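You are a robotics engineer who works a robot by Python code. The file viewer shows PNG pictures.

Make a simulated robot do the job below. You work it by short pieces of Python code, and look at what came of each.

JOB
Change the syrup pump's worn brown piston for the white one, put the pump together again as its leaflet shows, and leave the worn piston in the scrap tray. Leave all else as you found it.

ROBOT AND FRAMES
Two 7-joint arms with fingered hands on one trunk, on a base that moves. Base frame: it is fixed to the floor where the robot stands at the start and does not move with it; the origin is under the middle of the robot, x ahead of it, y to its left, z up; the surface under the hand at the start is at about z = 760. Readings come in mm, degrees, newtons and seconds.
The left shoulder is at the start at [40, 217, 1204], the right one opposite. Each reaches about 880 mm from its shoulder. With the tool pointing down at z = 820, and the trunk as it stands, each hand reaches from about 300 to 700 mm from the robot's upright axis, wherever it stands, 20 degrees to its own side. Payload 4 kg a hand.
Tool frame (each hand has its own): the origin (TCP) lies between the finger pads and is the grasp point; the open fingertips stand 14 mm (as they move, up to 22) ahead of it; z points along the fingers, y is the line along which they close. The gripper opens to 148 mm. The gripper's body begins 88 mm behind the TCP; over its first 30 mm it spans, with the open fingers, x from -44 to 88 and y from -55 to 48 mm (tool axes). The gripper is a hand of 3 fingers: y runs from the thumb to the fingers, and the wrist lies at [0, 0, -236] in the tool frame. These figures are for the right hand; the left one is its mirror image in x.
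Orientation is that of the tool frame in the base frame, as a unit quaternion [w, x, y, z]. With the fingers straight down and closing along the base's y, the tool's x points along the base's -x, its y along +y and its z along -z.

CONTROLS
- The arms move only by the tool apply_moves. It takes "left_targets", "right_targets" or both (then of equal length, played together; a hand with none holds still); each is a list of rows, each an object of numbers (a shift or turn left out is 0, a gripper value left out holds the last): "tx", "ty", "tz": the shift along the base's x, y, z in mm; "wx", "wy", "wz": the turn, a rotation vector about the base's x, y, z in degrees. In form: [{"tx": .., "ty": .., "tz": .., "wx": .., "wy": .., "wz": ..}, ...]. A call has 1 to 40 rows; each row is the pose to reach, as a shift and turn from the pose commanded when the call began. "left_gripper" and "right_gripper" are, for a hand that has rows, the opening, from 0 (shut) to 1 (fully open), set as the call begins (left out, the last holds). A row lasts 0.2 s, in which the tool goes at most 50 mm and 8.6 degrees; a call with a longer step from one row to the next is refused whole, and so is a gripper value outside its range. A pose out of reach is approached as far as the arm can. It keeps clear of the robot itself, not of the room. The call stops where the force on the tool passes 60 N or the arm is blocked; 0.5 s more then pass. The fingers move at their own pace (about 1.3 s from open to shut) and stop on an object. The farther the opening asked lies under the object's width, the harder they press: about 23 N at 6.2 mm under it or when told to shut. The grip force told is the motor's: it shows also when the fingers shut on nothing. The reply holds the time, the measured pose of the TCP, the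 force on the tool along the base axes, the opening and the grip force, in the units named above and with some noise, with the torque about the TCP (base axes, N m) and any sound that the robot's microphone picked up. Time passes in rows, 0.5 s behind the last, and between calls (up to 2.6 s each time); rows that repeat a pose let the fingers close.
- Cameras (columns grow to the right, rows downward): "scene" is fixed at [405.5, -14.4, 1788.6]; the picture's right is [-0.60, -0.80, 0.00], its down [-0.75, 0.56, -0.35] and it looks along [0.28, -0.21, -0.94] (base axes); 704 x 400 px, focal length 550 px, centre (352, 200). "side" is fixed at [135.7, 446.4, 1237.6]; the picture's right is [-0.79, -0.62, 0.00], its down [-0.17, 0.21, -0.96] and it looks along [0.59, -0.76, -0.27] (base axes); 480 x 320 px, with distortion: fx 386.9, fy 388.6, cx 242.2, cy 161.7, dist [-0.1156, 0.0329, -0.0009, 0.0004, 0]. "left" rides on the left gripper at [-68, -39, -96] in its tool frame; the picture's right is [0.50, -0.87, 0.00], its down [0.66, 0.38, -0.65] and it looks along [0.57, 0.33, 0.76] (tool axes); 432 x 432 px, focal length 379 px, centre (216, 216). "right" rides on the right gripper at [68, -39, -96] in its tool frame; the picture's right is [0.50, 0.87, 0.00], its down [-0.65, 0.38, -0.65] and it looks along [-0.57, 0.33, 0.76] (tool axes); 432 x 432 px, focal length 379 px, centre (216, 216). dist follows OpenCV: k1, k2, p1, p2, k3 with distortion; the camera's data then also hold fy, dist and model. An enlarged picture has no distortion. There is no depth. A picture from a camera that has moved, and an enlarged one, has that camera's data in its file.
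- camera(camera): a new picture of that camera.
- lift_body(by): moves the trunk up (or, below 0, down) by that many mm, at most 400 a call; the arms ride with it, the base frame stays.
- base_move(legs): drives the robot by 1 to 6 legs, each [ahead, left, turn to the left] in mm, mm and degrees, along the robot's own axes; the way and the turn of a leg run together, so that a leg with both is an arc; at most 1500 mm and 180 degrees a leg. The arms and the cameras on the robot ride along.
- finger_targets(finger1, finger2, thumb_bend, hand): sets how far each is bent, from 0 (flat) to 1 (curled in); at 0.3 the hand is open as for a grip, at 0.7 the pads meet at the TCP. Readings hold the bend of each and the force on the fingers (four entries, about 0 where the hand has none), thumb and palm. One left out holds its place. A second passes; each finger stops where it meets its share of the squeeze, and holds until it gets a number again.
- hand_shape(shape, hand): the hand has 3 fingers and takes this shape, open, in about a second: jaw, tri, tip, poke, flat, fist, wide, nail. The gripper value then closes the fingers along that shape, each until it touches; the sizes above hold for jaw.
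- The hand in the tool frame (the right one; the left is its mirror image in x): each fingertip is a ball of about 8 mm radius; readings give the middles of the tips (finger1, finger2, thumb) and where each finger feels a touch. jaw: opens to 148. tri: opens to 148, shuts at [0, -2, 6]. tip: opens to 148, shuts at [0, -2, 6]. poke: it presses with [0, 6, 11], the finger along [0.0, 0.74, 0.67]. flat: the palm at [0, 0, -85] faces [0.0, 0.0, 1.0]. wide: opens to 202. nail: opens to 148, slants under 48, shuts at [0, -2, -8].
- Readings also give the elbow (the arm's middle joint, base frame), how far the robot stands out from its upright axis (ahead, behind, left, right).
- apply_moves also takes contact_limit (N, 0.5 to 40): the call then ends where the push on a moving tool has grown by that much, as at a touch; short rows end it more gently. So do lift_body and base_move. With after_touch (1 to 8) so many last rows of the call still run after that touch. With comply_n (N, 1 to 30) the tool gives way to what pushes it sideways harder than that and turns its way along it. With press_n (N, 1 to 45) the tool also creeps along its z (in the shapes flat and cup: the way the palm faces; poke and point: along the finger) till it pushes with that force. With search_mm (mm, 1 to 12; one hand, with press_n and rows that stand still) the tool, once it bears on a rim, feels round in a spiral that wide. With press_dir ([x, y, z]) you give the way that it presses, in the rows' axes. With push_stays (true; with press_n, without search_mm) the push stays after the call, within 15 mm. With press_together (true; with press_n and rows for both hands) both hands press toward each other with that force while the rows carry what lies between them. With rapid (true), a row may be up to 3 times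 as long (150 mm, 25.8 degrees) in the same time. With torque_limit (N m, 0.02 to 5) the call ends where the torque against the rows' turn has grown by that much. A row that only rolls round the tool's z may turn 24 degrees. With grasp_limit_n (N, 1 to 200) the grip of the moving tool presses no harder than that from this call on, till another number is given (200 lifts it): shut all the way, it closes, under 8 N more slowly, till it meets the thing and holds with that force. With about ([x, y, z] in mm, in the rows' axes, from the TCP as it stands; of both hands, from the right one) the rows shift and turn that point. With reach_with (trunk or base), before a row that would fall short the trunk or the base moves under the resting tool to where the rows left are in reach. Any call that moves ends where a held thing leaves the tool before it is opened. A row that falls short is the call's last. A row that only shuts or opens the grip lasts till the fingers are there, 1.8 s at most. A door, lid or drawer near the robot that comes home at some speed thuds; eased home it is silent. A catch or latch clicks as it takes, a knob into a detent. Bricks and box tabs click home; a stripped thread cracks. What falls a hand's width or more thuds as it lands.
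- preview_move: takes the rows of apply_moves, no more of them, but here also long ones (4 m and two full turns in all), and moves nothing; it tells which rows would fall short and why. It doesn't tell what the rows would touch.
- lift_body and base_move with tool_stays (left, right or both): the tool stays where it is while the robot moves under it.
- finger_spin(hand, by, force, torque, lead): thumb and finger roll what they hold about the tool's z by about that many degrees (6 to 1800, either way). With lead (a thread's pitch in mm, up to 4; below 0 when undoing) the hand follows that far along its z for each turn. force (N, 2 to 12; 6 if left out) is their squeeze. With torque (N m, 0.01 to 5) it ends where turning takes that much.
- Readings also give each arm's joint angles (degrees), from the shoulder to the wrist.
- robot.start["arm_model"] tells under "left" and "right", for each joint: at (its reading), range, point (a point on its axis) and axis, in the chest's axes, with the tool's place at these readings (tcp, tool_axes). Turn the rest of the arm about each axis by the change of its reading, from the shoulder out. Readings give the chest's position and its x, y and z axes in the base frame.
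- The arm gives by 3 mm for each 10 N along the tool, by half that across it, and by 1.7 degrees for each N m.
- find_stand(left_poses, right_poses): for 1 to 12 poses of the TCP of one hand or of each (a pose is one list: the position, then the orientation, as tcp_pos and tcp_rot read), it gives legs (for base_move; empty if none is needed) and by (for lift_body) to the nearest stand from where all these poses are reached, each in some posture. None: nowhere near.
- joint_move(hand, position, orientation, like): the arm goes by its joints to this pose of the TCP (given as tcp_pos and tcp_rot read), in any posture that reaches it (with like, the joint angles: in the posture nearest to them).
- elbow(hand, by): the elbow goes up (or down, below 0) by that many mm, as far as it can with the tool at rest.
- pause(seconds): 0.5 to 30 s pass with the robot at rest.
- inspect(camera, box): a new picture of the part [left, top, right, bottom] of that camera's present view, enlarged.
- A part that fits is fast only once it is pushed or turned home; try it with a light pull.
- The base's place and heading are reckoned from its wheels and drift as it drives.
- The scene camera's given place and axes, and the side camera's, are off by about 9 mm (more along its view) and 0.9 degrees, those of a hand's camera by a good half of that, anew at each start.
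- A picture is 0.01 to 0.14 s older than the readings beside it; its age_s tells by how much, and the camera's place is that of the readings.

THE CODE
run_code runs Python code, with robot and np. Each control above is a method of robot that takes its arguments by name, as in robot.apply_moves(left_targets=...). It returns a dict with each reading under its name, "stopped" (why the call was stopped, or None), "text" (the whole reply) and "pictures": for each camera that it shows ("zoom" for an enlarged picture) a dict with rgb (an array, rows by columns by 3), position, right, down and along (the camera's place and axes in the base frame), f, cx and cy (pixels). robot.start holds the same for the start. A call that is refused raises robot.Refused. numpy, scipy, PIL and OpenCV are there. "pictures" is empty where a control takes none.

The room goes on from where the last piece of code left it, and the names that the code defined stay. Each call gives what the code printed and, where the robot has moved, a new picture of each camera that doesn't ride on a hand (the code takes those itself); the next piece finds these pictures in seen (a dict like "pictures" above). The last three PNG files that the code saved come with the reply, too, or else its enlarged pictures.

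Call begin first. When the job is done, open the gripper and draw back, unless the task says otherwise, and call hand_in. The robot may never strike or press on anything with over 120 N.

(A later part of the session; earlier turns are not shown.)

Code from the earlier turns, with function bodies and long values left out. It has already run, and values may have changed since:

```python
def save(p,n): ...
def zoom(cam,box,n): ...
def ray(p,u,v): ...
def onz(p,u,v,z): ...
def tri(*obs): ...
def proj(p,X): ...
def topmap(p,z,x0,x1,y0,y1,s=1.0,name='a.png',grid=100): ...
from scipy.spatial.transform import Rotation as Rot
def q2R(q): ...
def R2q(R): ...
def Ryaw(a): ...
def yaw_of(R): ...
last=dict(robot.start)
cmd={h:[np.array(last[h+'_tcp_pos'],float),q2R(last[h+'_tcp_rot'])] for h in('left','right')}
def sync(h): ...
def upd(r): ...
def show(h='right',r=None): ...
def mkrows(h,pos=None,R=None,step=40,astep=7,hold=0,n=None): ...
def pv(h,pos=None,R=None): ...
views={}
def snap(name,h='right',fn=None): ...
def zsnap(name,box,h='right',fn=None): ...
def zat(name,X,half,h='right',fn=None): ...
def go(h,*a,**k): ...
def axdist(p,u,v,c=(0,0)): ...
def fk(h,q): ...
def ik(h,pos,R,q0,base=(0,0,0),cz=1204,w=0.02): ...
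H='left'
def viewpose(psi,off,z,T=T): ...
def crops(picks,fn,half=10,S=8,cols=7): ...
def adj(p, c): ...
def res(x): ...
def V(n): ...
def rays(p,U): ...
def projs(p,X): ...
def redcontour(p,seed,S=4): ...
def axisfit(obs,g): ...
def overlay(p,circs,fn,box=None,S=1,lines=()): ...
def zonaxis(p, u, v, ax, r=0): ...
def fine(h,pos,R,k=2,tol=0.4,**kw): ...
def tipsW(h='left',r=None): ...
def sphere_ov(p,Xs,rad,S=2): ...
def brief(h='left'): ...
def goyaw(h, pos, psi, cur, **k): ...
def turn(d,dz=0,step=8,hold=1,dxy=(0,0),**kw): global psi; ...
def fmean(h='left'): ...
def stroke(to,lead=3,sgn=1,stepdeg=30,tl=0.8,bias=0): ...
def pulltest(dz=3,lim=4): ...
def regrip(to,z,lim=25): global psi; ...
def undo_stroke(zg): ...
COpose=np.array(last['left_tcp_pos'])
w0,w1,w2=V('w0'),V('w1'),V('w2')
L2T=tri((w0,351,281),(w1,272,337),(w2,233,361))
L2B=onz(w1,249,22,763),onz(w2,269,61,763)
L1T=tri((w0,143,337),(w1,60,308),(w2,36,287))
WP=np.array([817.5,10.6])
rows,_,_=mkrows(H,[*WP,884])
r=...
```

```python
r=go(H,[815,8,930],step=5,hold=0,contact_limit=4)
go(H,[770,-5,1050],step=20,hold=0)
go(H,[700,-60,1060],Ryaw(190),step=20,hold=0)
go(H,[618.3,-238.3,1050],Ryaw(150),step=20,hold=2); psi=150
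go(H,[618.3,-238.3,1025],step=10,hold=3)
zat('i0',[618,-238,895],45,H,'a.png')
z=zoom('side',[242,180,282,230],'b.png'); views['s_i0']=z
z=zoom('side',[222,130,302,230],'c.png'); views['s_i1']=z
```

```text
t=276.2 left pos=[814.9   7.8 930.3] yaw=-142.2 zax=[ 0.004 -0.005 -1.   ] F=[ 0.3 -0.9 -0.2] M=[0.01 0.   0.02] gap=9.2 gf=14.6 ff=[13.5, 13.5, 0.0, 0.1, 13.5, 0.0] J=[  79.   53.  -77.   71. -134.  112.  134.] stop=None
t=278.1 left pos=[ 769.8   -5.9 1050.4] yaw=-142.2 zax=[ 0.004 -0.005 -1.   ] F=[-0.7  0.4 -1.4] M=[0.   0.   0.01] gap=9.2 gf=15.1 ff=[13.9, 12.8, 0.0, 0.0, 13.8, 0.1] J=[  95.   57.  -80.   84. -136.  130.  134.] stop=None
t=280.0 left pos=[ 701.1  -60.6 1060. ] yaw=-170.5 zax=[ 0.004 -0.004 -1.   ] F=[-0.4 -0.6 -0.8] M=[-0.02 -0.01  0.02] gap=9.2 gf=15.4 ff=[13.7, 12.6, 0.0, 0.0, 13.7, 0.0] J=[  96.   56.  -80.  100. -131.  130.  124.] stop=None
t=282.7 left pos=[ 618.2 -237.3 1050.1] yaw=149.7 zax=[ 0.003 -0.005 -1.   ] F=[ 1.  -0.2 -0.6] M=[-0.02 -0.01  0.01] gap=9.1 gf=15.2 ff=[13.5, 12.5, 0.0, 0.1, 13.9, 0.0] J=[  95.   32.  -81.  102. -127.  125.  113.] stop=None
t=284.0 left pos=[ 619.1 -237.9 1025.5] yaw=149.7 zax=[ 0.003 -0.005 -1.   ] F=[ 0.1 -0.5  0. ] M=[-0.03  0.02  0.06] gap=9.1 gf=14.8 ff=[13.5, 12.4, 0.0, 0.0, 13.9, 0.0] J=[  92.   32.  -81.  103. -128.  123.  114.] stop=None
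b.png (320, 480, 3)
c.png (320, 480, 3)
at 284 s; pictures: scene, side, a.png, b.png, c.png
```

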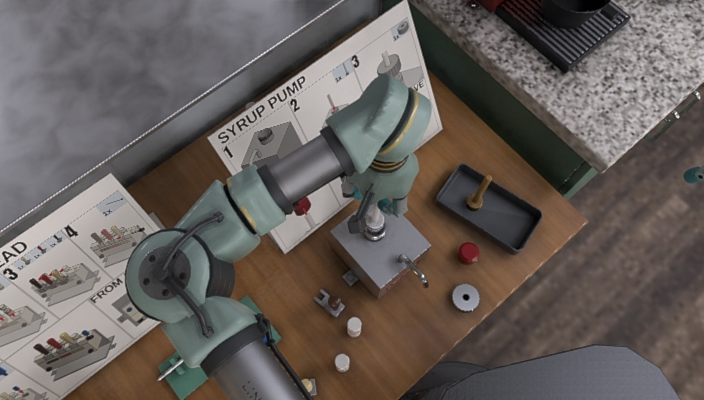

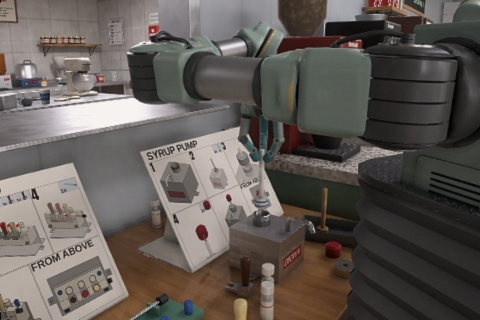

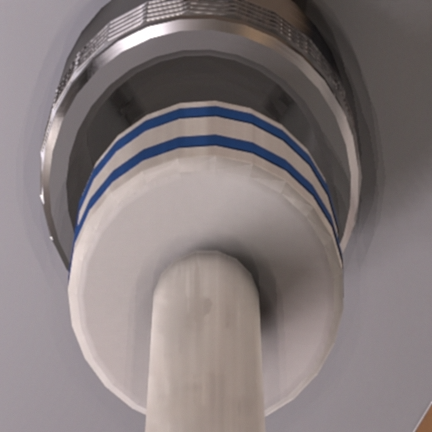

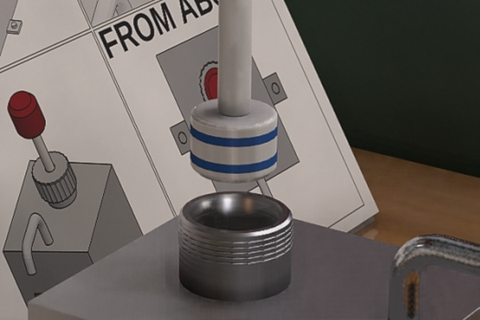

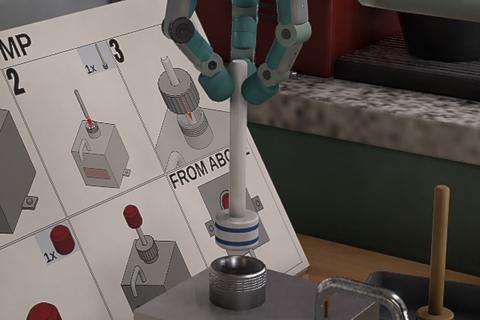

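```python
go(H,[618.3,-238.3,1030],hold=0,quiet=True)
go(H,[618.3,-238.3,1030],Ryaw(60),hold=1); psi=60
go(H,[618.3,-238.3,1016],step=5,hold=3)
zat('i1',[618,-238,895],45,H,'a.png')
z=zoom('side',[242,180,282,230],'b.png'); views['s_i2']=z
z=zoom('side',[222,130,302,230],'c.png'); views['s_i3']=z
```

```text
t=288.1 left pos=[ 617.5 -238.4 1028.6] yaw=59.7 zax=[-0.006  0.006 -1.   ] F=[-0.4 -0.4 -0.8] M=[ 0.03  0.   -0.01] gap=9.1 gf=14.8 ff=[13.6, 12.4, 0.0, 0.1, 14.0, 0.1] J=[ 101.   32.  -93.  102. -116.  110.   30.] stop=None
t=289.3 left pos=[ 618.1 -239.  1016.1] yaw=59.8 zax=[-0.005  0.004 -1.   ] F=[-0.5 -0.5 -0.1] M=[ 0.02  0.01 -0.02] gap=9.1 gf=14.5 ff=[13.5, 12.4, 0.0, 0.0, 13.9, 0.0] J=[ 100.   32.  -94.  103. -117.  109.   30.] stop=None
b.png (320, 480, 3)
c.png (320, 480, 3)
at 289 s; pictures: scene, side, a.png, b.png, c.png
```

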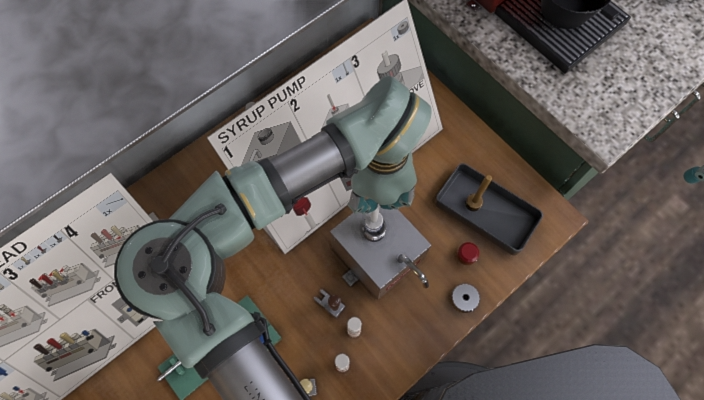

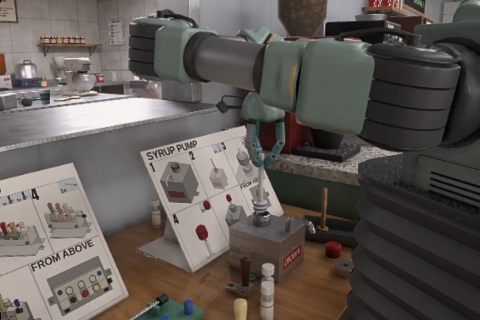

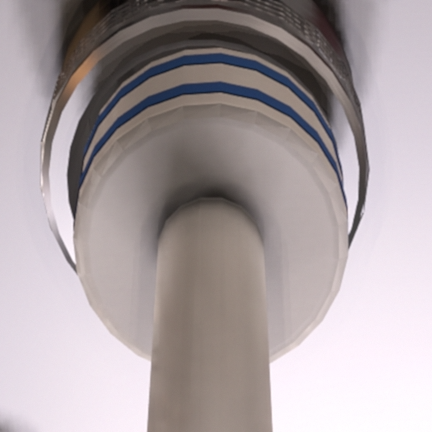

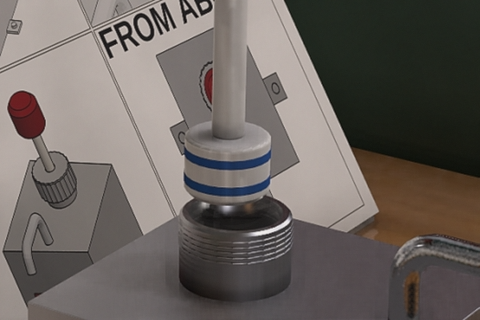

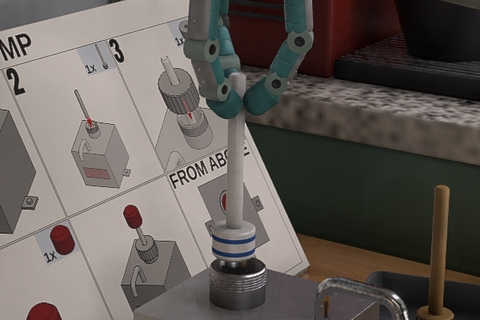

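```python
Rn=Rot.from_rotvec(np.radians([-0.6,1.3,0]))*cmd[H][1]
go(H,cmd[H][0]+[0,0.3,-3],Rn,hold=3,n=2)
zat('i2',[618,-238,895],45,H,'a.png')
z=zoom('side',[242,180,282,230],'b.png')
```

```text
t=290.4 left pos=[ 619.1 -237.5 1012.2] yaw=59.9 zax=[-0.029 -0.01  -1.   ] F=[-0.5  0.   0.4] M=[-0.01  0.03  0.01] gap=9.1 gf=15.0 ff=[13.5, 12.4, 0.0, 0.0, 14.0, 0.0] J=[  99.   33.  -93.  102. -116.  108.   30.] stop=None
b.png (320, 480, 3)
at 290 s; pictures: scene, side, a.png, b.png
```

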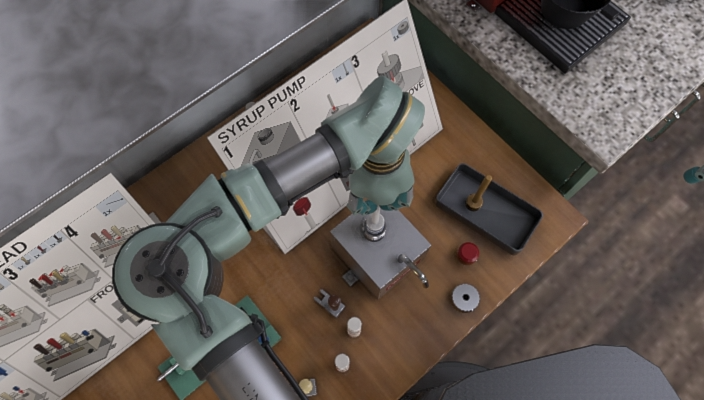

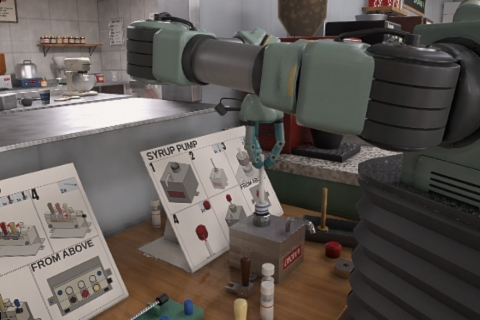

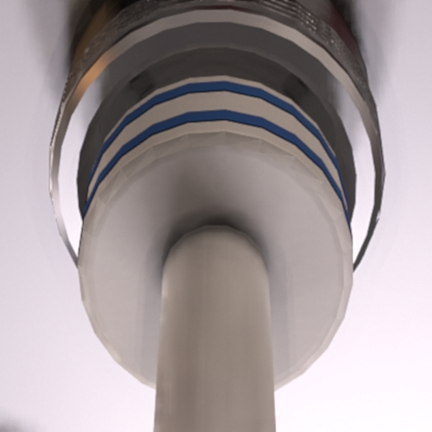

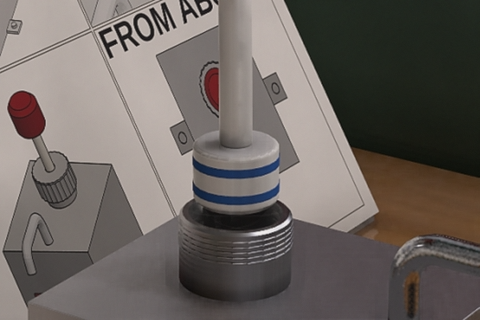

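```python
r=go(H,cmd[H][0]+[0,0,-25],step=1.5,hold=0,contact_limit=3)
z=zoom('side',[242,180,282,230],'a.png')
if not r['stopped']:
    r=go(H,cmd[H][0]+[0,0,-35],step=3,hold=0,contact_limit=3)
if not r['stopped']:
    r=go(H,cmd[H][0]+[0,0,-18],step=1.2,hold=0,contact_limit=3)
upd(robot.pause(seconds=0.6));print(last['left_mean force'],last['left_tcp_pos'])
z=zoom('side',[232,165,292,235],'b.png')
snap('i3',H,'c.png')
```

```text
t=294.3 left pos=[ 618.3 -238.1  987.3] yaw=59.9 zax=[-0.029 -0.01  -1.   ] F=[ 0.8 -0.2 -0.6] M=[ 0.01 -0.01  0.03] gap=9.1 gf=14.5 ff=[13.9, 12.5, 0.0, 0.0, 14.0, 0.0] J=[  96.   33.  -94.  103. -117.  106.   31.] stop=None
a.png (320, 480, 3)
t=297.1 left pos=[ 618.1 -237.7  952.6] yaw=59.9 zax=[-0.029 -0.01  -1.   ] F=[ 0.1  0.  -0.6] M=[-0.02  0.01 -0.01] gap=9.1 gf=15.2 ff=[13.9, 12.3, 0.0, 0.1, 14.0, 0.0] J=[  92.   33.  -95.  103. -120.  103.   33.] stop=None
t=300.0 left pos=[ 618.3 -238.1  942.1] yaw=59.9 zax=[-0.029 -0.01  -1.   ] F=[ 0.6 -0.3  1. ] M=[ 0.03 -0.03  0.02] gap=9.2 gf=15.2 ff=[14.3, 12.5, 0.0, 0.0, 14.3, 0.0] J=[  91.   33.  -95.  103. -120.  102.   33.] stop=stopped in row 12 (left hand): the force on the tool changed by as much as was asked; the commanded pose now lies on the row's line, as far along as the tool got
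[-0.05, -0.29, 1.59] [618.2, -238.1, 942.1]
b.png (320, 480, 3)
at 301 s; pictures: scene, side, a.png, b.png, c.png
```

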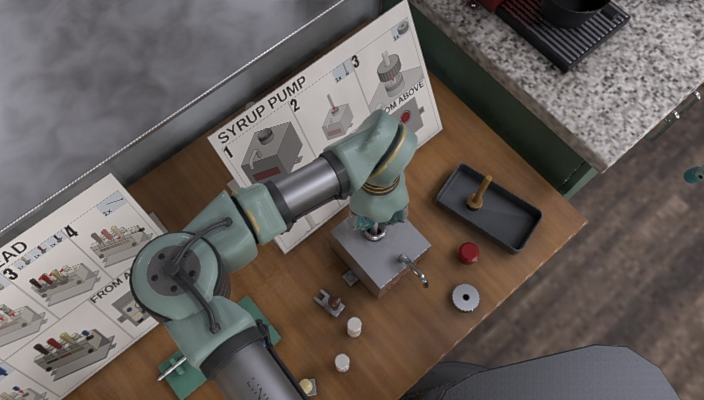

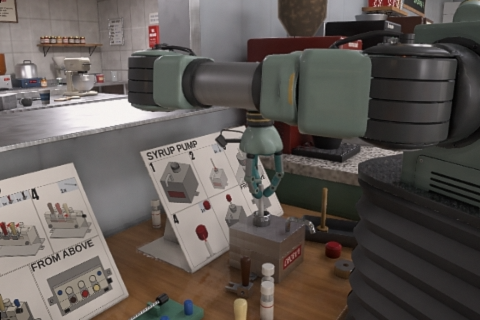

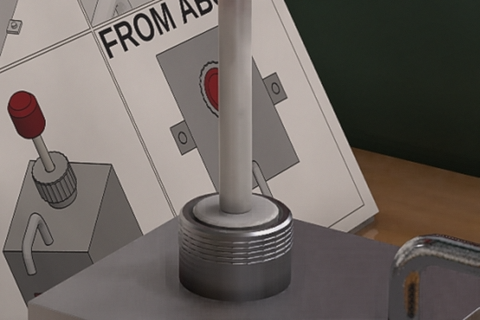

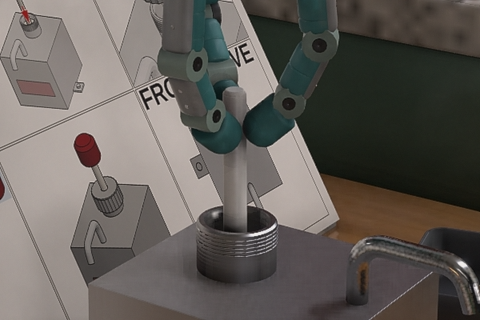

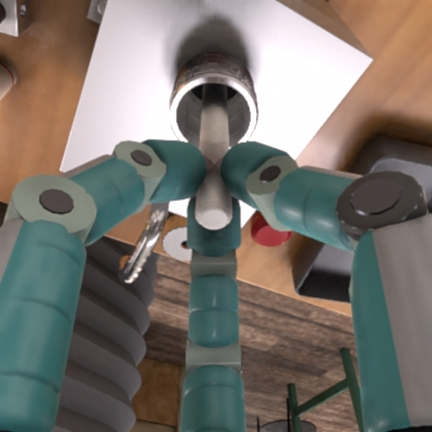

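```python
go(H,grip=0.3,hold=3)
go(H,cmd[H][0]+[0,0,45],step=10,hold=0)
Rn=Rot.from_rotvec(np.radians([0.6,-1.3,0]))*cmd[H][1]
go(H,[618,-238,995],Rn,hold=3)
zat('j0',[618,-238,925],60,H,'a.png')
z=zoom('side',[232,165,292,235],'b.png'); views['s_rod']=z
go(H,[618,-238,1020],hold=0,quiet=True)
go(H,[*COpose[:2],1000],Ryaw(-11),grip=0.44,step=30,hold=0); psi=-11
go(H,[*COpose[:2],826],step=25,hold=3)
p=snap('q4',H,'c.png')
print(onz(V('q3'),211,132,781),onz(V('q4'),211,132,781))
```

```text
t=302.5 left pos=[ 618.3 -238.1  941.7] yaw=59.9 zax=[-0.029 -0.01  -1.   ] F=[ 0.3 -0.8  0.1] M=[ 0.   -0.02 -0.02] gap=43.4 gf=0.0 ff=[0.1, 0.1, 0.0, 0.0, 0.0, 0.0] J=[  91.   33.  -95.  103. -120.  102.   33.] stop=None
t=304.1 left pos=[ 618.7 -238.9  987.8] yaw=59.9 zax=[-0.029 -0.01  -1.   ] F=[-0.1 -0.4 -0.1] M=[0.02 0.02 0.  ] gap=43.4 gf=0.0 ff=[0.0, 0.0, 0.0, 0.1, 0.1, 0.0] J=[  96.   33.  -94.  103. -117.  106.   31.] stop=None
t=305.0 left pos=[ 617.5 -239.4  996.1] yaw=59.9 zax=[-0.005 -0.003 -1.   ] F=[ 0.6 -0.4  0.2] M=[ 0.01  0.   -0.03] gap=43.4 gf=0.0 ff=[0.0, 0.0, 0.0, 0.0, 0.0, 0.0] J=[  97.   32.  -94.  104. -118.  107.   32.] stop=None
b.png (320, 480, 3)
t=308.9 left pos=[ 431.  -310.6  999.7] yaw=-11.5 zax=[ 0.     0.002 -1.   ] F=[ 0.4 -1.1 -0.4] M=[0.02 0.01 0.02] gap=63.3 gf=0.0 ff=[0.0, 0.0, 0.0, 0.0, 0.1, 0.1] J=[ 101.   12.  -94.  120. -113.  101.    0.] stop=None
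t=311.0 left pos=[ 430.3 -310.3  825.8] yaw=-11.4 zax=[ 0.     0.002 -1.   ] F=[ 0.1 -0.8 -0.1] M=[ 0.01 -0.04 -0.01] gap=63.3 gf=0.0 ff=[0.0, 0.0, 0.1, 0.1, 0.1, 0.0] J=[  83.   10. -109.  115. -132.   89.    6.] stop=None
[ 433.50674861 -312.36872695  781.        ] [ 431.84573513 -310.54684806  781.        ]
at 311 s; pictures: scene, side, a.png, b.png, c.png
```

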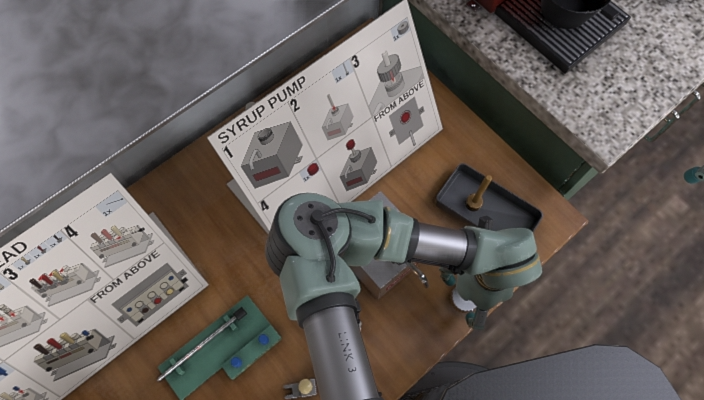

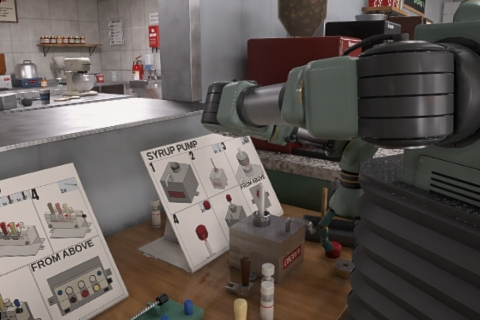

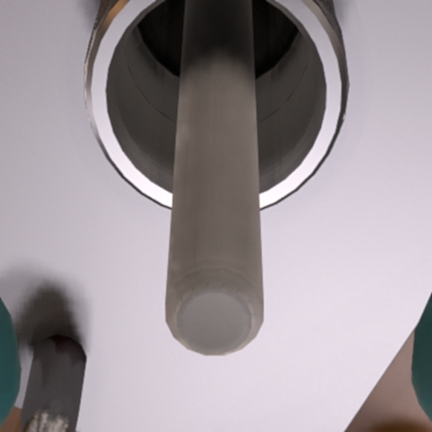

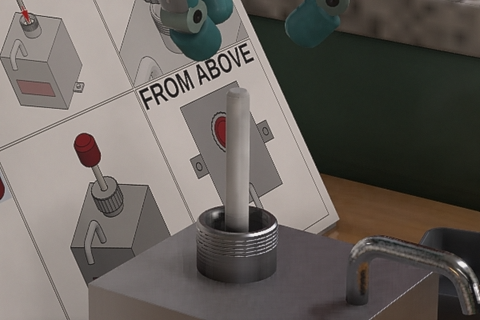

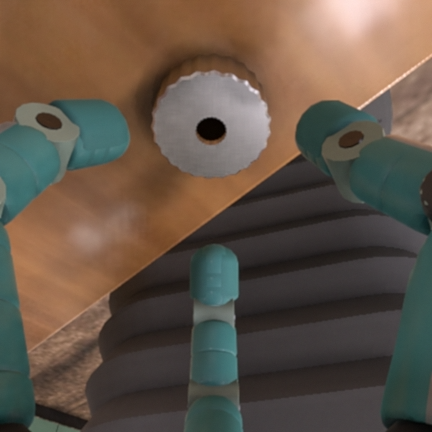

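```python
go(H,[432.5,-312.7,795],step=10,hold=0,quiet=True)
r=go(H,[432.5,-312.7,777.5],step=3,hold=2,contact_limit=3)
r=go(H,grip=0,hold=4,grasp_limit_n=22)
print([l for l in r['text'].split('\n') if l.startswith('left') and ('tips' in l or 'touch' in l or 'mean' in l)])
COgrip=np.array(last['left_tcp_pos'])
go(H,cmd[H][0]+[0,0,40],step=8,hold=2)
snap('q5',H,'a.png')
go(H,[432,-312,1010],step=30,hold=0)
go(H,[618,-238,1010],Ryaw(60),step=25,hold=2); psi=60
go(H,[618,-238,988],step=8,hold=3)
zat('m0',[618,-238,985],75,H,'b.png')
z=zoom('side',[242,155,282,205],'c.png')
```

```text
t=314.0 left pos=[ 432.1 -310.7  777.5] yaw=-11.4 zax=[ 0.  0. -1.] F=[-0.3 -1.1 -0.7] M=[0.   0.06 0.03] gap=63.3 gf=0.0 ff=[0.0, 0.0, 0.0, 0.0, 0.0, 0.0] J=[  78.    9. -112.  110. -136.   86.    6.] stop=None
t=316.2 left pos=[ 432.2 -310.6  777.2] yaw=-11.4 zax=[ 0.  0. -1.] F=[ 0.3  0.3 -0.7] M=[-0.01  0.01 -0.03] gap=44.8 gf=22.2 ff=[18.8, 20.3, 0.0, 0.1, 20.9, 0.0] J=[  78.    9. -112.  110. -136.   86.    6.] stop=None
['left_mean force: [0.14, -0.02, -0.09]', 'left_fingertips: [[-27.0, 15.6, 5.4], [26.7, 15.9, 5.1], [-0.3, -27.7, 6.6]]', 'left_touch: [[-22.1, 13.7, 5.2], [22.0, 12.9, 5.2], [0.0, -22.7, 5.7]]']
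t=317.9 left pos=[ 432.3 -312.4  818. ] yaw=-11.4 zax=[ 0.  0. -1.] F=[ 0.3 -0.2 -1.8] M=[0.01 0.01 0.  ] gap=44.6 gf=21.6 ff=[18.9, 20.7, 0.1, 0.0, 20.8, 0.0] J=[  82.   10. -110.  114. -132.   88.    6.] stop=None
t=319.8 left pos=[ 432.8 -311.9 1009.3] yaw=-11.4 zax=[ 0.  0. -1.] F=[-0.9 -0.1 -1.2] M=[0.   0.   0.02] gap=44.5 gf=22.7 ff=[19.0, 21.5, 0.0, 0.0, 21.0, 0.1] J=[ 101.   12.  -92.  120. -112.  102.   -1.] stop=None
t=322.6 left pos=[ 617.4 -237.1 1008.6] yaw=59.5 zax=[-0.002 -0.001 -1.   ] F=[ 0.2  0.4 -1.5] M=[ 0.02  0.05 -0.01] gap=44.6 gf=22.4 ff=[19.4, 20.2, 0.0, 0.1, 21.2, 0.0] J=[  99.   32.  -94.  104. -117.  108.   31.] stop=None
t=324.0 left pos=[ 617.7 -237.4  987.2] yaw=59.9 zax=[ 0.002  0.001 -1.   ] F=[ 0.4 -0.4 -1.9] M=[0.05 0.02 0.  ] gap=44.6 gf=21.7 ff=[19.3, 20.2, 0.0, 0.1, 21.2, 0.1] J=[  96.   32.  -94.  104. -119.  106.   33.] stop=None
c.png (320, 480, 3)
at 324 s; pictures: scene, side, a.png, b.png, c.png
```

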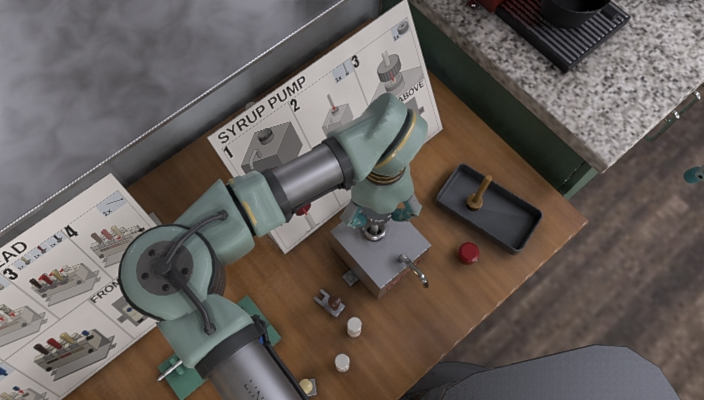

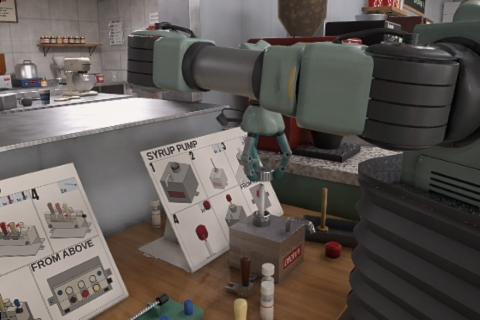

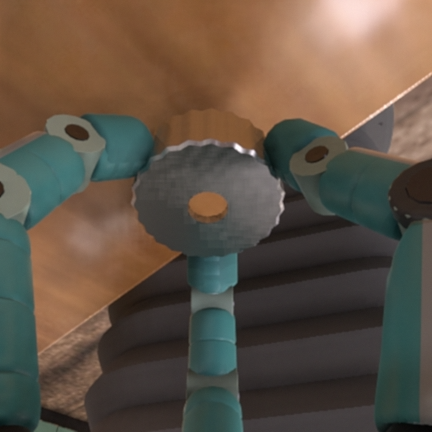

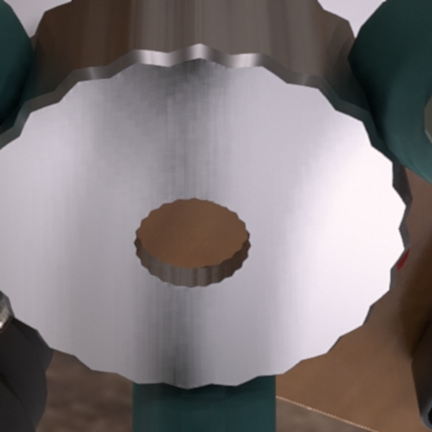

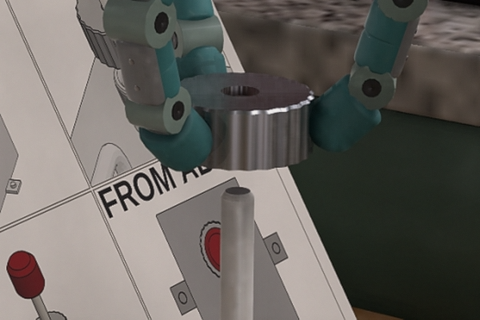

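```python
tz=last['left_tcp_pos'][2]
for dz in(3,4,5): print('hole',onz(V('m0'),192.5,241,tz+dz).round(1))
for z in(957,958,959): print('rod top',onz(V('j0'),214.5,321,z).round(1))
print('neck',onz(V('j0'),87,100,885).round(1),onz(V('j0'),346,100,885).round(1))
p=V('q5');P=np.array([onz(p,u,v,p['tcp'][2]+4) for u,v in[(132,195),(285,198),(208,141),(208,256)]]);print(P-p['tcp'])
```

```text
hole [ 615.4 -237.2  990.2]
hole [ 616.1 -236.8  991.2]
hole [ 616.8 -236.5  992.2]
rod top [ 619.4 -237.7  957. ]
rod top [ 619.9 -237.5  958. ]
rod top [ 620.4 -237.2  959. ]
neck [ 607.3 -221.   885. ] [ 627.7 -255.9  885. ]
[[ 20.78080359  18.04684141   4.        ]
 [-12.63948103 -18.76177785   4.        ]
 [ 19.42933284 -13.77928254   4.        ]
 [-16.83048614  18.60725686   4.        ]]
at 324 s; pictures: none, as the robot has not moved
```

```python
go(H,cmd[H][0]+[1.6,-1.6,-20],step=4,hold=2,contact_limit=2.5)
z=zoom('side',[242,160,282,210],'a.png')
r=go(H,cmd[H][0]+[0,0,-24],step=1.2,hold=1,contact_limit=2.5)
z=zoom('side',[242,160,282,210],'b.png')
snap('m1',H,'c.png')
```

```text
t=325.7 left pos=[ 619.9 -239.3  968. ] yaw=59.9 zax=[ 0.002  0.001 -1.   ] F=[ 0.7  0.  -1.4] M=[ 0.04  0.   -0.02] gap=44.6 gf=21.3 ff=[19.4, 20.2, 0.1, 0.0, 21.2, 0.1] J=[  94.   32.  -95.  104. -120.  105.   34.] stop=None
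a.png (320, 480, 3)
t=330.2 left pos=[ 619.1 -238.2  943. ] yaw=59.9 zax=[ 0.002  0.001 -1.   ] F=[-0.3  0.  -1.3] M=[ 0.01  0.02 -0.03] gap=44.7 gf=21.5 ff=[20.0, 20.4, 0.0, 0.0, 22.1, 0.1] J=[  92.   32.  -96.  104. -122.  102.   35.] stop=None
b.png (320, 480, 3)
at 330 s; pictures: scene, side, a.png, b.png, c.png
```

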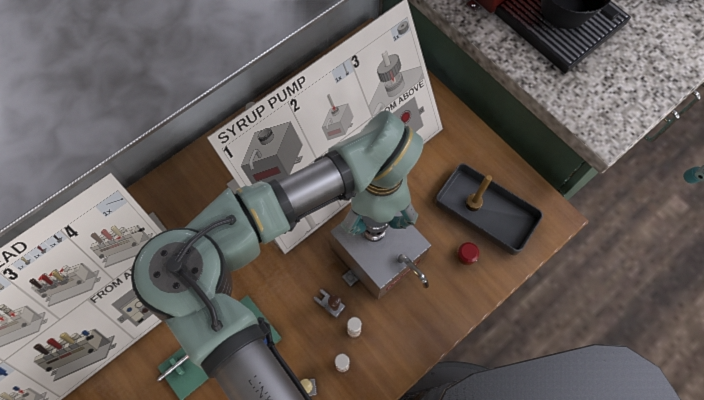

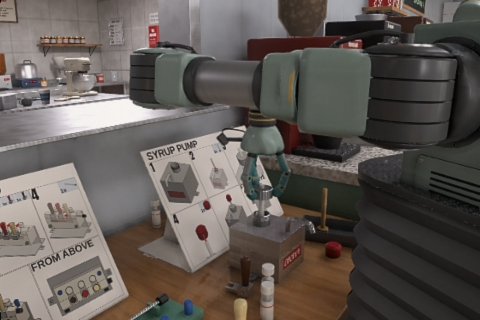

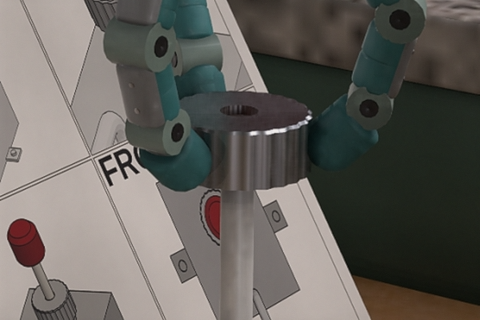

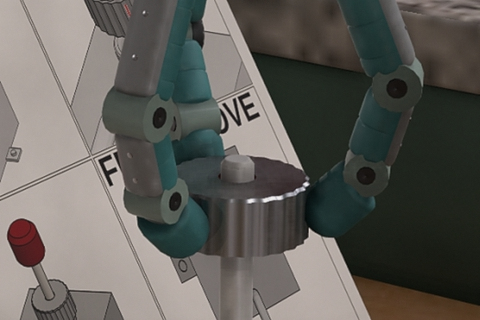

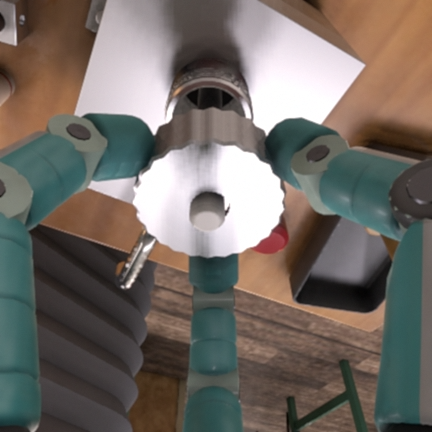

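```python
go(H,cmd[H][0]+[-0.3,0,-34],step=4,hold=1,contact_limit=2.5)
z=zoom('side',[242,180,282,230],'a.png')
r=go(H,cmd[H][0]+[0,0,-20],step=1.0,hold=1,contact_limit=3)
upd(robot.pause(seconds=0.6));print(last['left_mean force'],last['left_tcp_pos'],last['left_moment'])
z=zoom('side',[242,180,282,230],'b.png')
snap('m2',H,'c.png')
```

```text
t=332.7 left pos=[ 619.1 -239.1  910.8] yaw=59.9 zax=[ 0.002  0.001 -1.   ] F=[ 0.   1.1 -0.9] M=[ 0.01  0.04 -0.02] gap=44.4 gf=22.4 ff=[19.5, 21.2, 0.1, 0.0, 21.3, 0.0] J=[  88.   32.  -97.  103. -124.  100.   36.] stop=None
a.png (320, 480, 3)
t=337.4 left pos=[ 619.3 -238.1  891.2] yaw=59.9 zax=[ 0.001 -0.002 -1.   ] F=[-1.6  0.7  0.5] M=[-0.08  0.01 -0.01] gap=44.5 gf=21.6 ff=[20.6, 21.3, 0.0, 0.0, 21.6, 0.0] J=[  86.   32.  -97.  102. -125.   98.   37.] stop=stopped in row 21 (left hand): the force on the tool changed by as much as was asked; the commanded pose now lies on the row's line, as far along as the tool got
[-1.69, 0.55, 0.71] [619.3, -238.1, 891.2] [-0.06, 0.0, 0.02]
b.png (320, 480, 3)
at 338 s; pictures: scene, side, a.png, b.png, c.png
```

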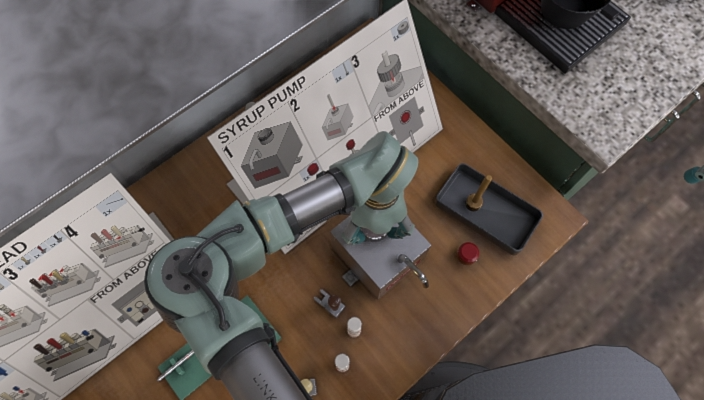

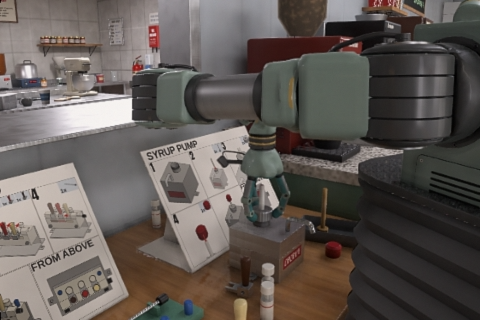

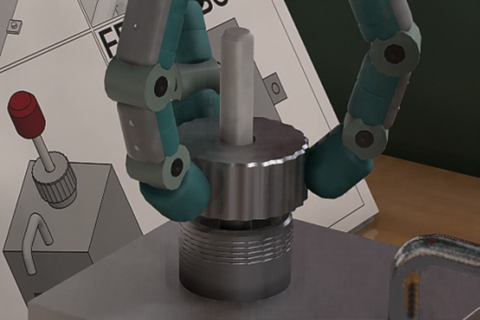

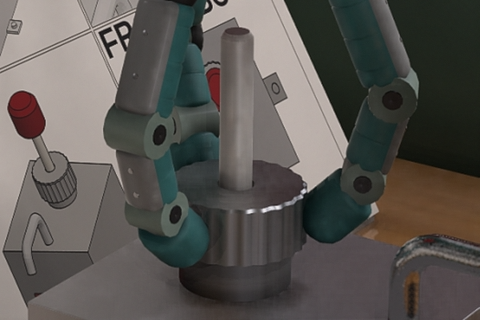

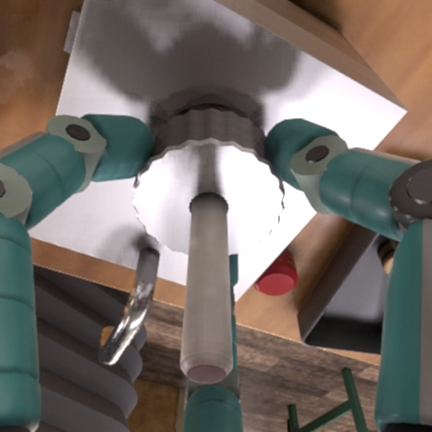

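```python
zoom('side',[232,175,292,245],'a.png')
go(H,cmd[H][0]+[-0.3,0,-0.8],hold=2,quiet=True);brief()
r=stroke(-120,lead=2.5,sgn=-1,tl=0.25,bias=-2.5)
z0,r=pulltest(3.5)
zoom('side',[232,175,292,245],'b.png')
```

```text
a.png (320, 480, 3)
t=338.6 pos=[ 619.3 -238.3  891.3] yaw=60.0 F=[-0.4, 1.2, 0.3] M=[-0.07, -0.01, 0.03] gap=44.6 gf=21.9 stop=None []
t=339.7 pos=[ 618.3 -239.5  891.9] yaw=29.7 F=[-1.5, 0.9, 3.5] M=[-0.04, 0.06, 0.02] gap=44.6 gf=21.5 stop=None []
t=341.3 pos=[ 618.  -239.2  891.7] yaw=-0.2 F=[-1.2, 0.1, 4.8] M=[0.0, 0.05, 0.03] gap=44.4 gf=21.5 stop=None []
t=342.9 pos=[ 616.9 -239.   891.8] yaw=-30.1 F=[-0.8, -0.3, 2.2] M=[0.0, 0.09, 0.03] gap=44.6 gf=21.9 stop=None []
t=344.5 pos=[ 616.7 -238.5  891.7] yaw=-60.3 F=[-2.9, 2.4, 3.0] M=[0.03, 0.08, 0.09] gap=44.6 gf=22.2 stop=None []
t=346.1 pos=[ 616.9 -236.9  890.5] yaw=-90.3 F=[-3.5, 1.2, 1.9] M=[0.04, 0.07, 0.02] gap=44.4 gf=22.1 stop=None []
t=347.7 pos=[ 616.9 -236.5  890.2] yaw=-120.2 F=[-2.9, 1.0, 3.5] M=[0.11, 0.08, 0.01] gap=44.4 gf=22.5 stop=None []
t=349.5 pos=[ 616.8 -236.5  890.6] yaw=-120.1 F=[-0.7, 1.7, -2.7] M=[0.04, -0.01, 0.02] gap=44.4 gf=21.7 stop=stopped in row 7 (left hand): the force on the tool changed by as much as was asked; the commanded pose now lies on the row's line, as far along as the tool got []
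mean [-1.95  2.19 -4.28]
b.png (320, 480, 3)
at 350 s; pictures: scene, side, a.png, b.png
```

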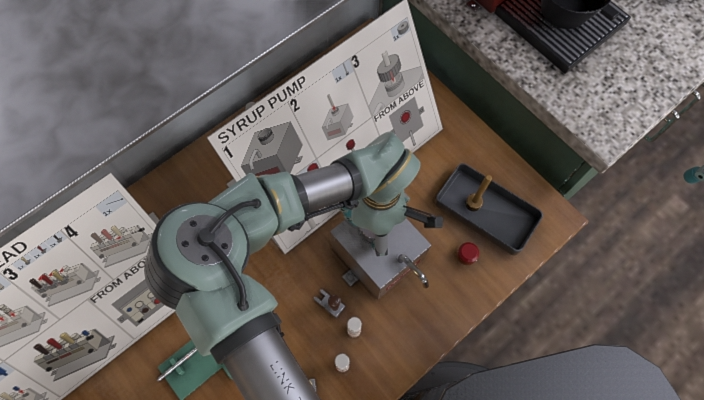

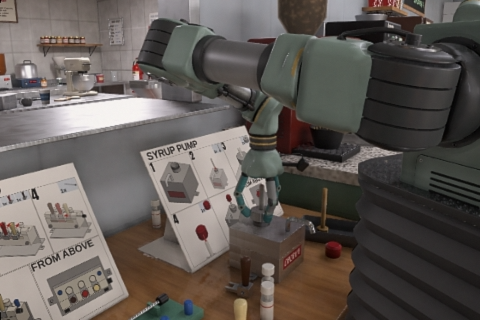

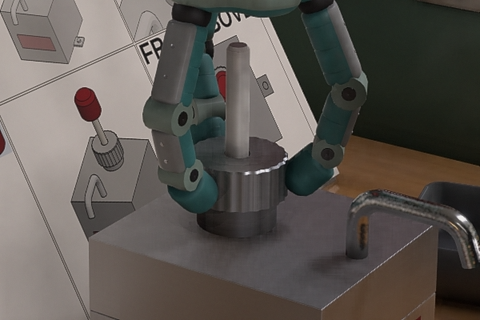

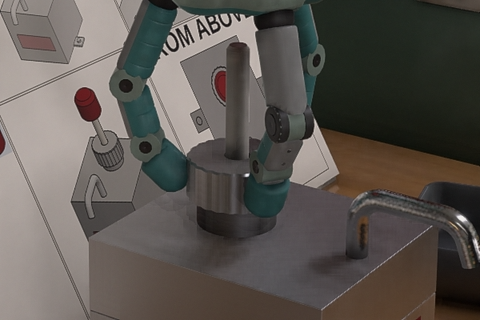

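```python
done=180
for zg in(890.0,888.0):
    regrip(180,zg)
    r=stroke(-120,lead=2.5,sgn=-1,tl=0.25,bias=-1.5)
    done+=180-psi; print('done',done)
    if r['stopped']: break
zoom('side',[232,175,292,245],'b.png')
```

```text
t=355.5 pos=[ 617.1 -238.8  907.6] yaw=180.0 F=[0.5, -0.2, 0.0] M=[0.02, 0.0, 0.01] gap=60.9 gf=0.0 stop=None []
t=356.6 pos=[ 618.3 -238.3  888.9] yaw=179.9 F=[0.2, -0.5, -0.7] M=[-0.04, 0.0, -0.02] gap=60.9 gf=0.2 stop=None []
t=359.0 pos=[ 617.2 -237.7  888.7] yaw=179.9 F=[0.6, 1.9, -0.4] M=[0.02, 0.01, -0.05] gap=44.5 gf=23.1 stop=None []
t=360.1 pos=[ 617.1 -237.7  888.5] yaw=149.7 F=[-0.3, 2.6, -0.2] M=[0.02, -0.04, 0.07] gap=44.5 gf=23.0 stop=None []
t=361.2 pos=[ 617.3 -237.7  888.4] yaw=119.7 F=[-0.3, 2.2, -0.4] M=[0.05, -0.02, 0.05] gap=44.5 gf=23.0 stop=None []
t=362.3 pos=[ 617.4 -237.8  888.2] yaw=89.8 F=[-0.1, 2.7, -0.2] M=[-0.01, -0.07, 0.01] gap=44.5 gf=22.6 stop=None []
t=363.6 pos=[ 617.6 -238.1  888.4] yaw=60.0 F=[0.5, 1.5, 0.3] M=[-0.01, -0.03, 0.02] gap=44.5 gf=22.5 stop=None []
t=364.8 pos=[ 617.5 -238.1  888.3] yaw=30.0 F=[2.9, 0.5, 0.7] M=[-0.02, -0.04, 0.03] gap=44.5 gf=23.7 stop=None []
t=365.9 pos=[ 617.7 -238.   888.1] yaw=-0.2 F=[0.2, -2.2, -0.3] M=[-0.08, -0.04, 0.04] gap=44.5 gf=22.8 stop=None []
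t=367.5 pos=[ 617.8 -238.2  887.9] yaw=-30.1 F=[-0.8, -1.0, 2.5] M=[-0.04, 0.02, 0.0] gap=44.5 gf=23.3 stop=None []
t=368.6 pos=[ 618.8 -237.9  886.6] yaw=-60.0 F=[-2.5, -1.2, 3.6] M=[-0.03, 0.06, 0.0] gap=44.5 gf=22.9 stop=None []
t=369.7 pos=[ 618.5 -237.9  886.4] yaw=-90.0 F=[-1.3, -1.0, 2.4] M=[0.01, 0.03, 0.0] gap=44.5 gf=23.1 stop=None []
t=370.8 pos=[ 618.4 -237.9  886.2] yaw=-119.9 F=[-1.4, 0.1, 3.6] M=[0.03, 0.02, 0.08] gap=44.5 gf=22.9 stop=None []
done 480
t=376.5 pos=[ 618.5 -239.1  902.9] yaw=179.9 F=[0.0, 0.2, -0.2] M=[0.03, 0.0, 0.0] gap=61.9 gf=0.0 stop=None []
t=377.9 pos=[ 616.6 -237.7  888.2] yaw=179.9 F=[-0.1, -0.4, 0.5] M=[0.03, 0.04, -0.01] gap=61.9 gf=0.0 stop=None []
t=380.0 pos=[ 616.9 -237.5  888.2] yaw=179.9 F=[-0.3, 1.2, -0.4] M=[0.05, 0.0, 0.0] gap=45.6 gf=23.3 stop=None []
t=381.1 pos=[ 617.1 -237.1  888. ] yaw=150.1 F=[-0.2, 3.7, 0.7] M=[0.01, -0.05, 0.05] gap=45.6 gf=23.0 stop=None []
t=382.2 pos=[ 616.7 -237.3  888. ] yaw=119.9 F=[2.3, 3.4, 0.2] M=[0.02, -0.09, 0.07] gap=45.6 gf=22.8 stop=None []
t=383.3 pos=[ 617.2 -237.3  887.8] yaw=90.1 F=[3.7, 3.0, 0.5] M=[0.03, -0.07, 0.0] gap=45.4 gf=23.3 stop=None []
t=384.4 pos=[ 618.9 -236.   888.3] yaw=60.1 F=[2.3, 0.3, 0.7] M=[-0.02, 0.0, 0.05] gap=45.4 gf=23.2 stop=None []
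t=385.5 pos=[ 619.2 -236.5  888. ] yaw=29.9 F=[2.6, 0.3, -0.3] M=[-0.01, -0.05, 0.04] gap=45.4 gf=23.3 stop=None []
t=386.6 pos=[ 618.2 -238.   887.2] yaw=-0.1 F=[2.7, -3.3, -0.2] M=[-0.03, 0.02, 0.04] gap=45.2 gf=22.7 stop=None []
t=387.7 pos=[ 618.  -238.4  887. ] yaw=-30.1 F=[1.4, -2.2, 0.1] M=[-0.03, 0.01, 0.03] gap=45.2 gf=22.9 stop=None []
t=388.8 pos=[ 617.7 -238.4  886.7] yaw=-59.9 F=[1.1, -2.1, 2.5] M=[0.0, 0.02, 0.06] gap=45.2 gf=23.3 stop=None []
t=389.9 pos=[ 617.4 -238.4  886.6] yaw=-90.2 F=[-1.1, -3.0, 0.4] M=[-0.03, 0.04, 0.05] gap=45.2 gf=22.5 stop=None []
t=391.0 pos=[ 616.9 -237.9  885.2] yaw=-120.0 F=[-2.0, -2.7, 3.5] M=[0.02, 0.01, 0.01] gap=45.2 gf=23.0 stop=None []
done 780
b.png (320, 480, 3)
at 391 s; pictures: scene, side, b.png
```

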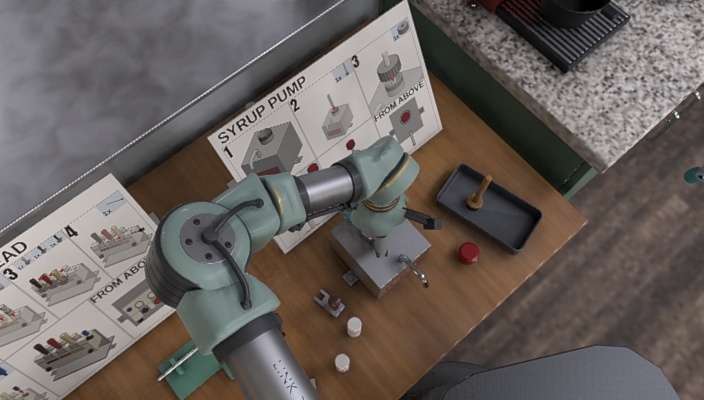

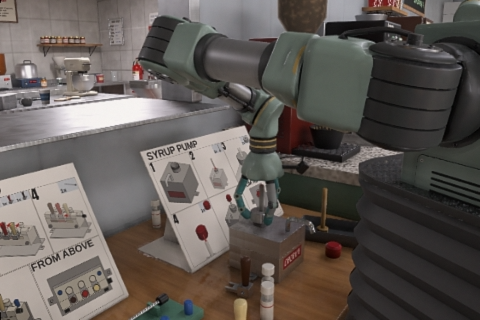

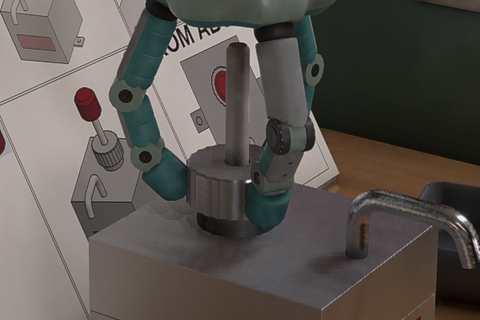

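```python
regrip(180,885.5)
r=stroke(30,lead=2.5,sgn=-1,tl=0.2,bias=-1.0)
while not r['stopped'] and psi>-135 and last['left_moment'][2]<0.15:
    F=fmean()
    r=turn(-15,-0.1+np.clip((F[2]-1)*0.2,-.4,.4),step=3,hold=2,dxy=np.clip(F[:2]*0.12,-1,1),torque_limit=0.15)
print(psi,780+180-psi)
zoom('side',[232,175,292,245],'b.png')
```

```text
t=398.3 pos=[ 615.8 -238.3  903.2] yaw=179.9 F=[-0.2, 0.0, -0.7] M=[0.02, 0.02, -0.01] gap=62.8 gf=0.0 stop=None []
t=399.4 pos=[ 617.8 -236.7  884.7] yaw=179.9 F=[0.5, 0.5, 0.1] M=[-0.01, 0.0, 0.0] gap=62.8 gf=0.2 stop=None []
t=401.9 pos=[ 617.8 -236.2  884.2] yaw=179.9 F=[0.2, 1.1, -0.2] M=[0.03, -0.02, 0.0] gap=45.4 gf=23.4 stop=None []
t=403.0 pos=[ 619.3 -236.7  883. ] yaw=150.1 F=[2.0, 0.0, 0.0] M=[0.05, -0.01, 0.04] gap=45.4 gf=23.1 stop=None []
t=404.6 pos=[ 619.8 -237.1  882.8] yaw=120.3 F=[1.7, -2.0, 0.0] M=[-0.06, 0.02, 0.01] gap=45.4 gf=22.9 stop=None []
t=405.7 pos=[ 617.8 -237.7  881.9] yaw=90.2 F=[1.3, -3.1, 0.1] M=[0.0, -0.02, 0.06] gap=45.5 gf=22.9 stop=None []
t=406.8 pos=[ 617.5 -238.2  881.6] yaw=60.3 F=[1.7, -2.8, 3.7] M=[0.02, 0.0, 0.05] gap=45.5 gf=22.9 stop=None []
t=408.1 pos=[ 617.6 -238.1  884.3] yaw=29.9 F=[-0.4, -4.1, 0.5] M=[-0.02, -0.04, 0.02] gap=45.7 gf=22.7 stop=None []
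t=409.6 pos=[ 617.3 -238.1  884. ] yaw=15.3 F=[0.1, -1.8, 3.2] M=[-0.04, -0.04, 0.03] gap=45.9 gf=22.7 stop=None []
t=411.1 pos=[ 617.1 -238.1  884. ] yaw=0.2 F=[-1.2, -1.3, 0.3] M=[-0.11, -0.05, 0.04] gap=45.9 gf=22.8 stop=None []
t=412.6 pos=[ 617.9 -238.9  882.9] yaw=-14.9 F=[-2.9, -0.7, 0.9] M=[-0.06, 0.03, 0.02] gap=45.9 gf=23.1 stop=None []
t=414.1 pos=[ 617.7 -238.9  882.6] yaw=-30.0 F=[-2.4, -0.2, 2.6] M=[-0.04, 0.0, 0.06] gap=45.9 gf=22.2 stop=None []
t=415.6 pos=[ 617.5 -238.8  882.6] yaw=-44.9 F=[-1.4, 0.7, 1.6] M=[-0.02, -0.01, 0.06] gap=45.9 gf=22.9 stop=None []
t=417.1 pos=[ 617.5 -238.7  882.6] yaw=-59.7 F=[0.5, 1.8, 1.0] M=[-0.07, -0.02, 0.02] gap=45.9 gf=23.2 stop=None []
t=418.6 pos=[ 617.6 -238.4  882.4] yaw=-74.9 F=[-2.2, 0.2, 3.7] M=[-0.04, 0.0, 0.0] gap=45.9 gf=23.2 stop=None []
t=420.1 pos=[ 617.6 -237.4  883.2] yaw=-89.7 F=[-0.6, 2.3, 1.4] M=[-0.02, -0.03, 0.05] gap=45.9 gf=23.1 stop=None []
t=422.0 pos=[ 617.6 -237.4  883. ] yaw=-104.7 F=[-1.1, 1.2, 2.6] M=[0.01, -0.02, 0.16] gap=45.9 gf=23.0 stop=None []
-105 1065
b.png (320, 480, 3)
at 422 s; pictures: scene, side, b.png
```

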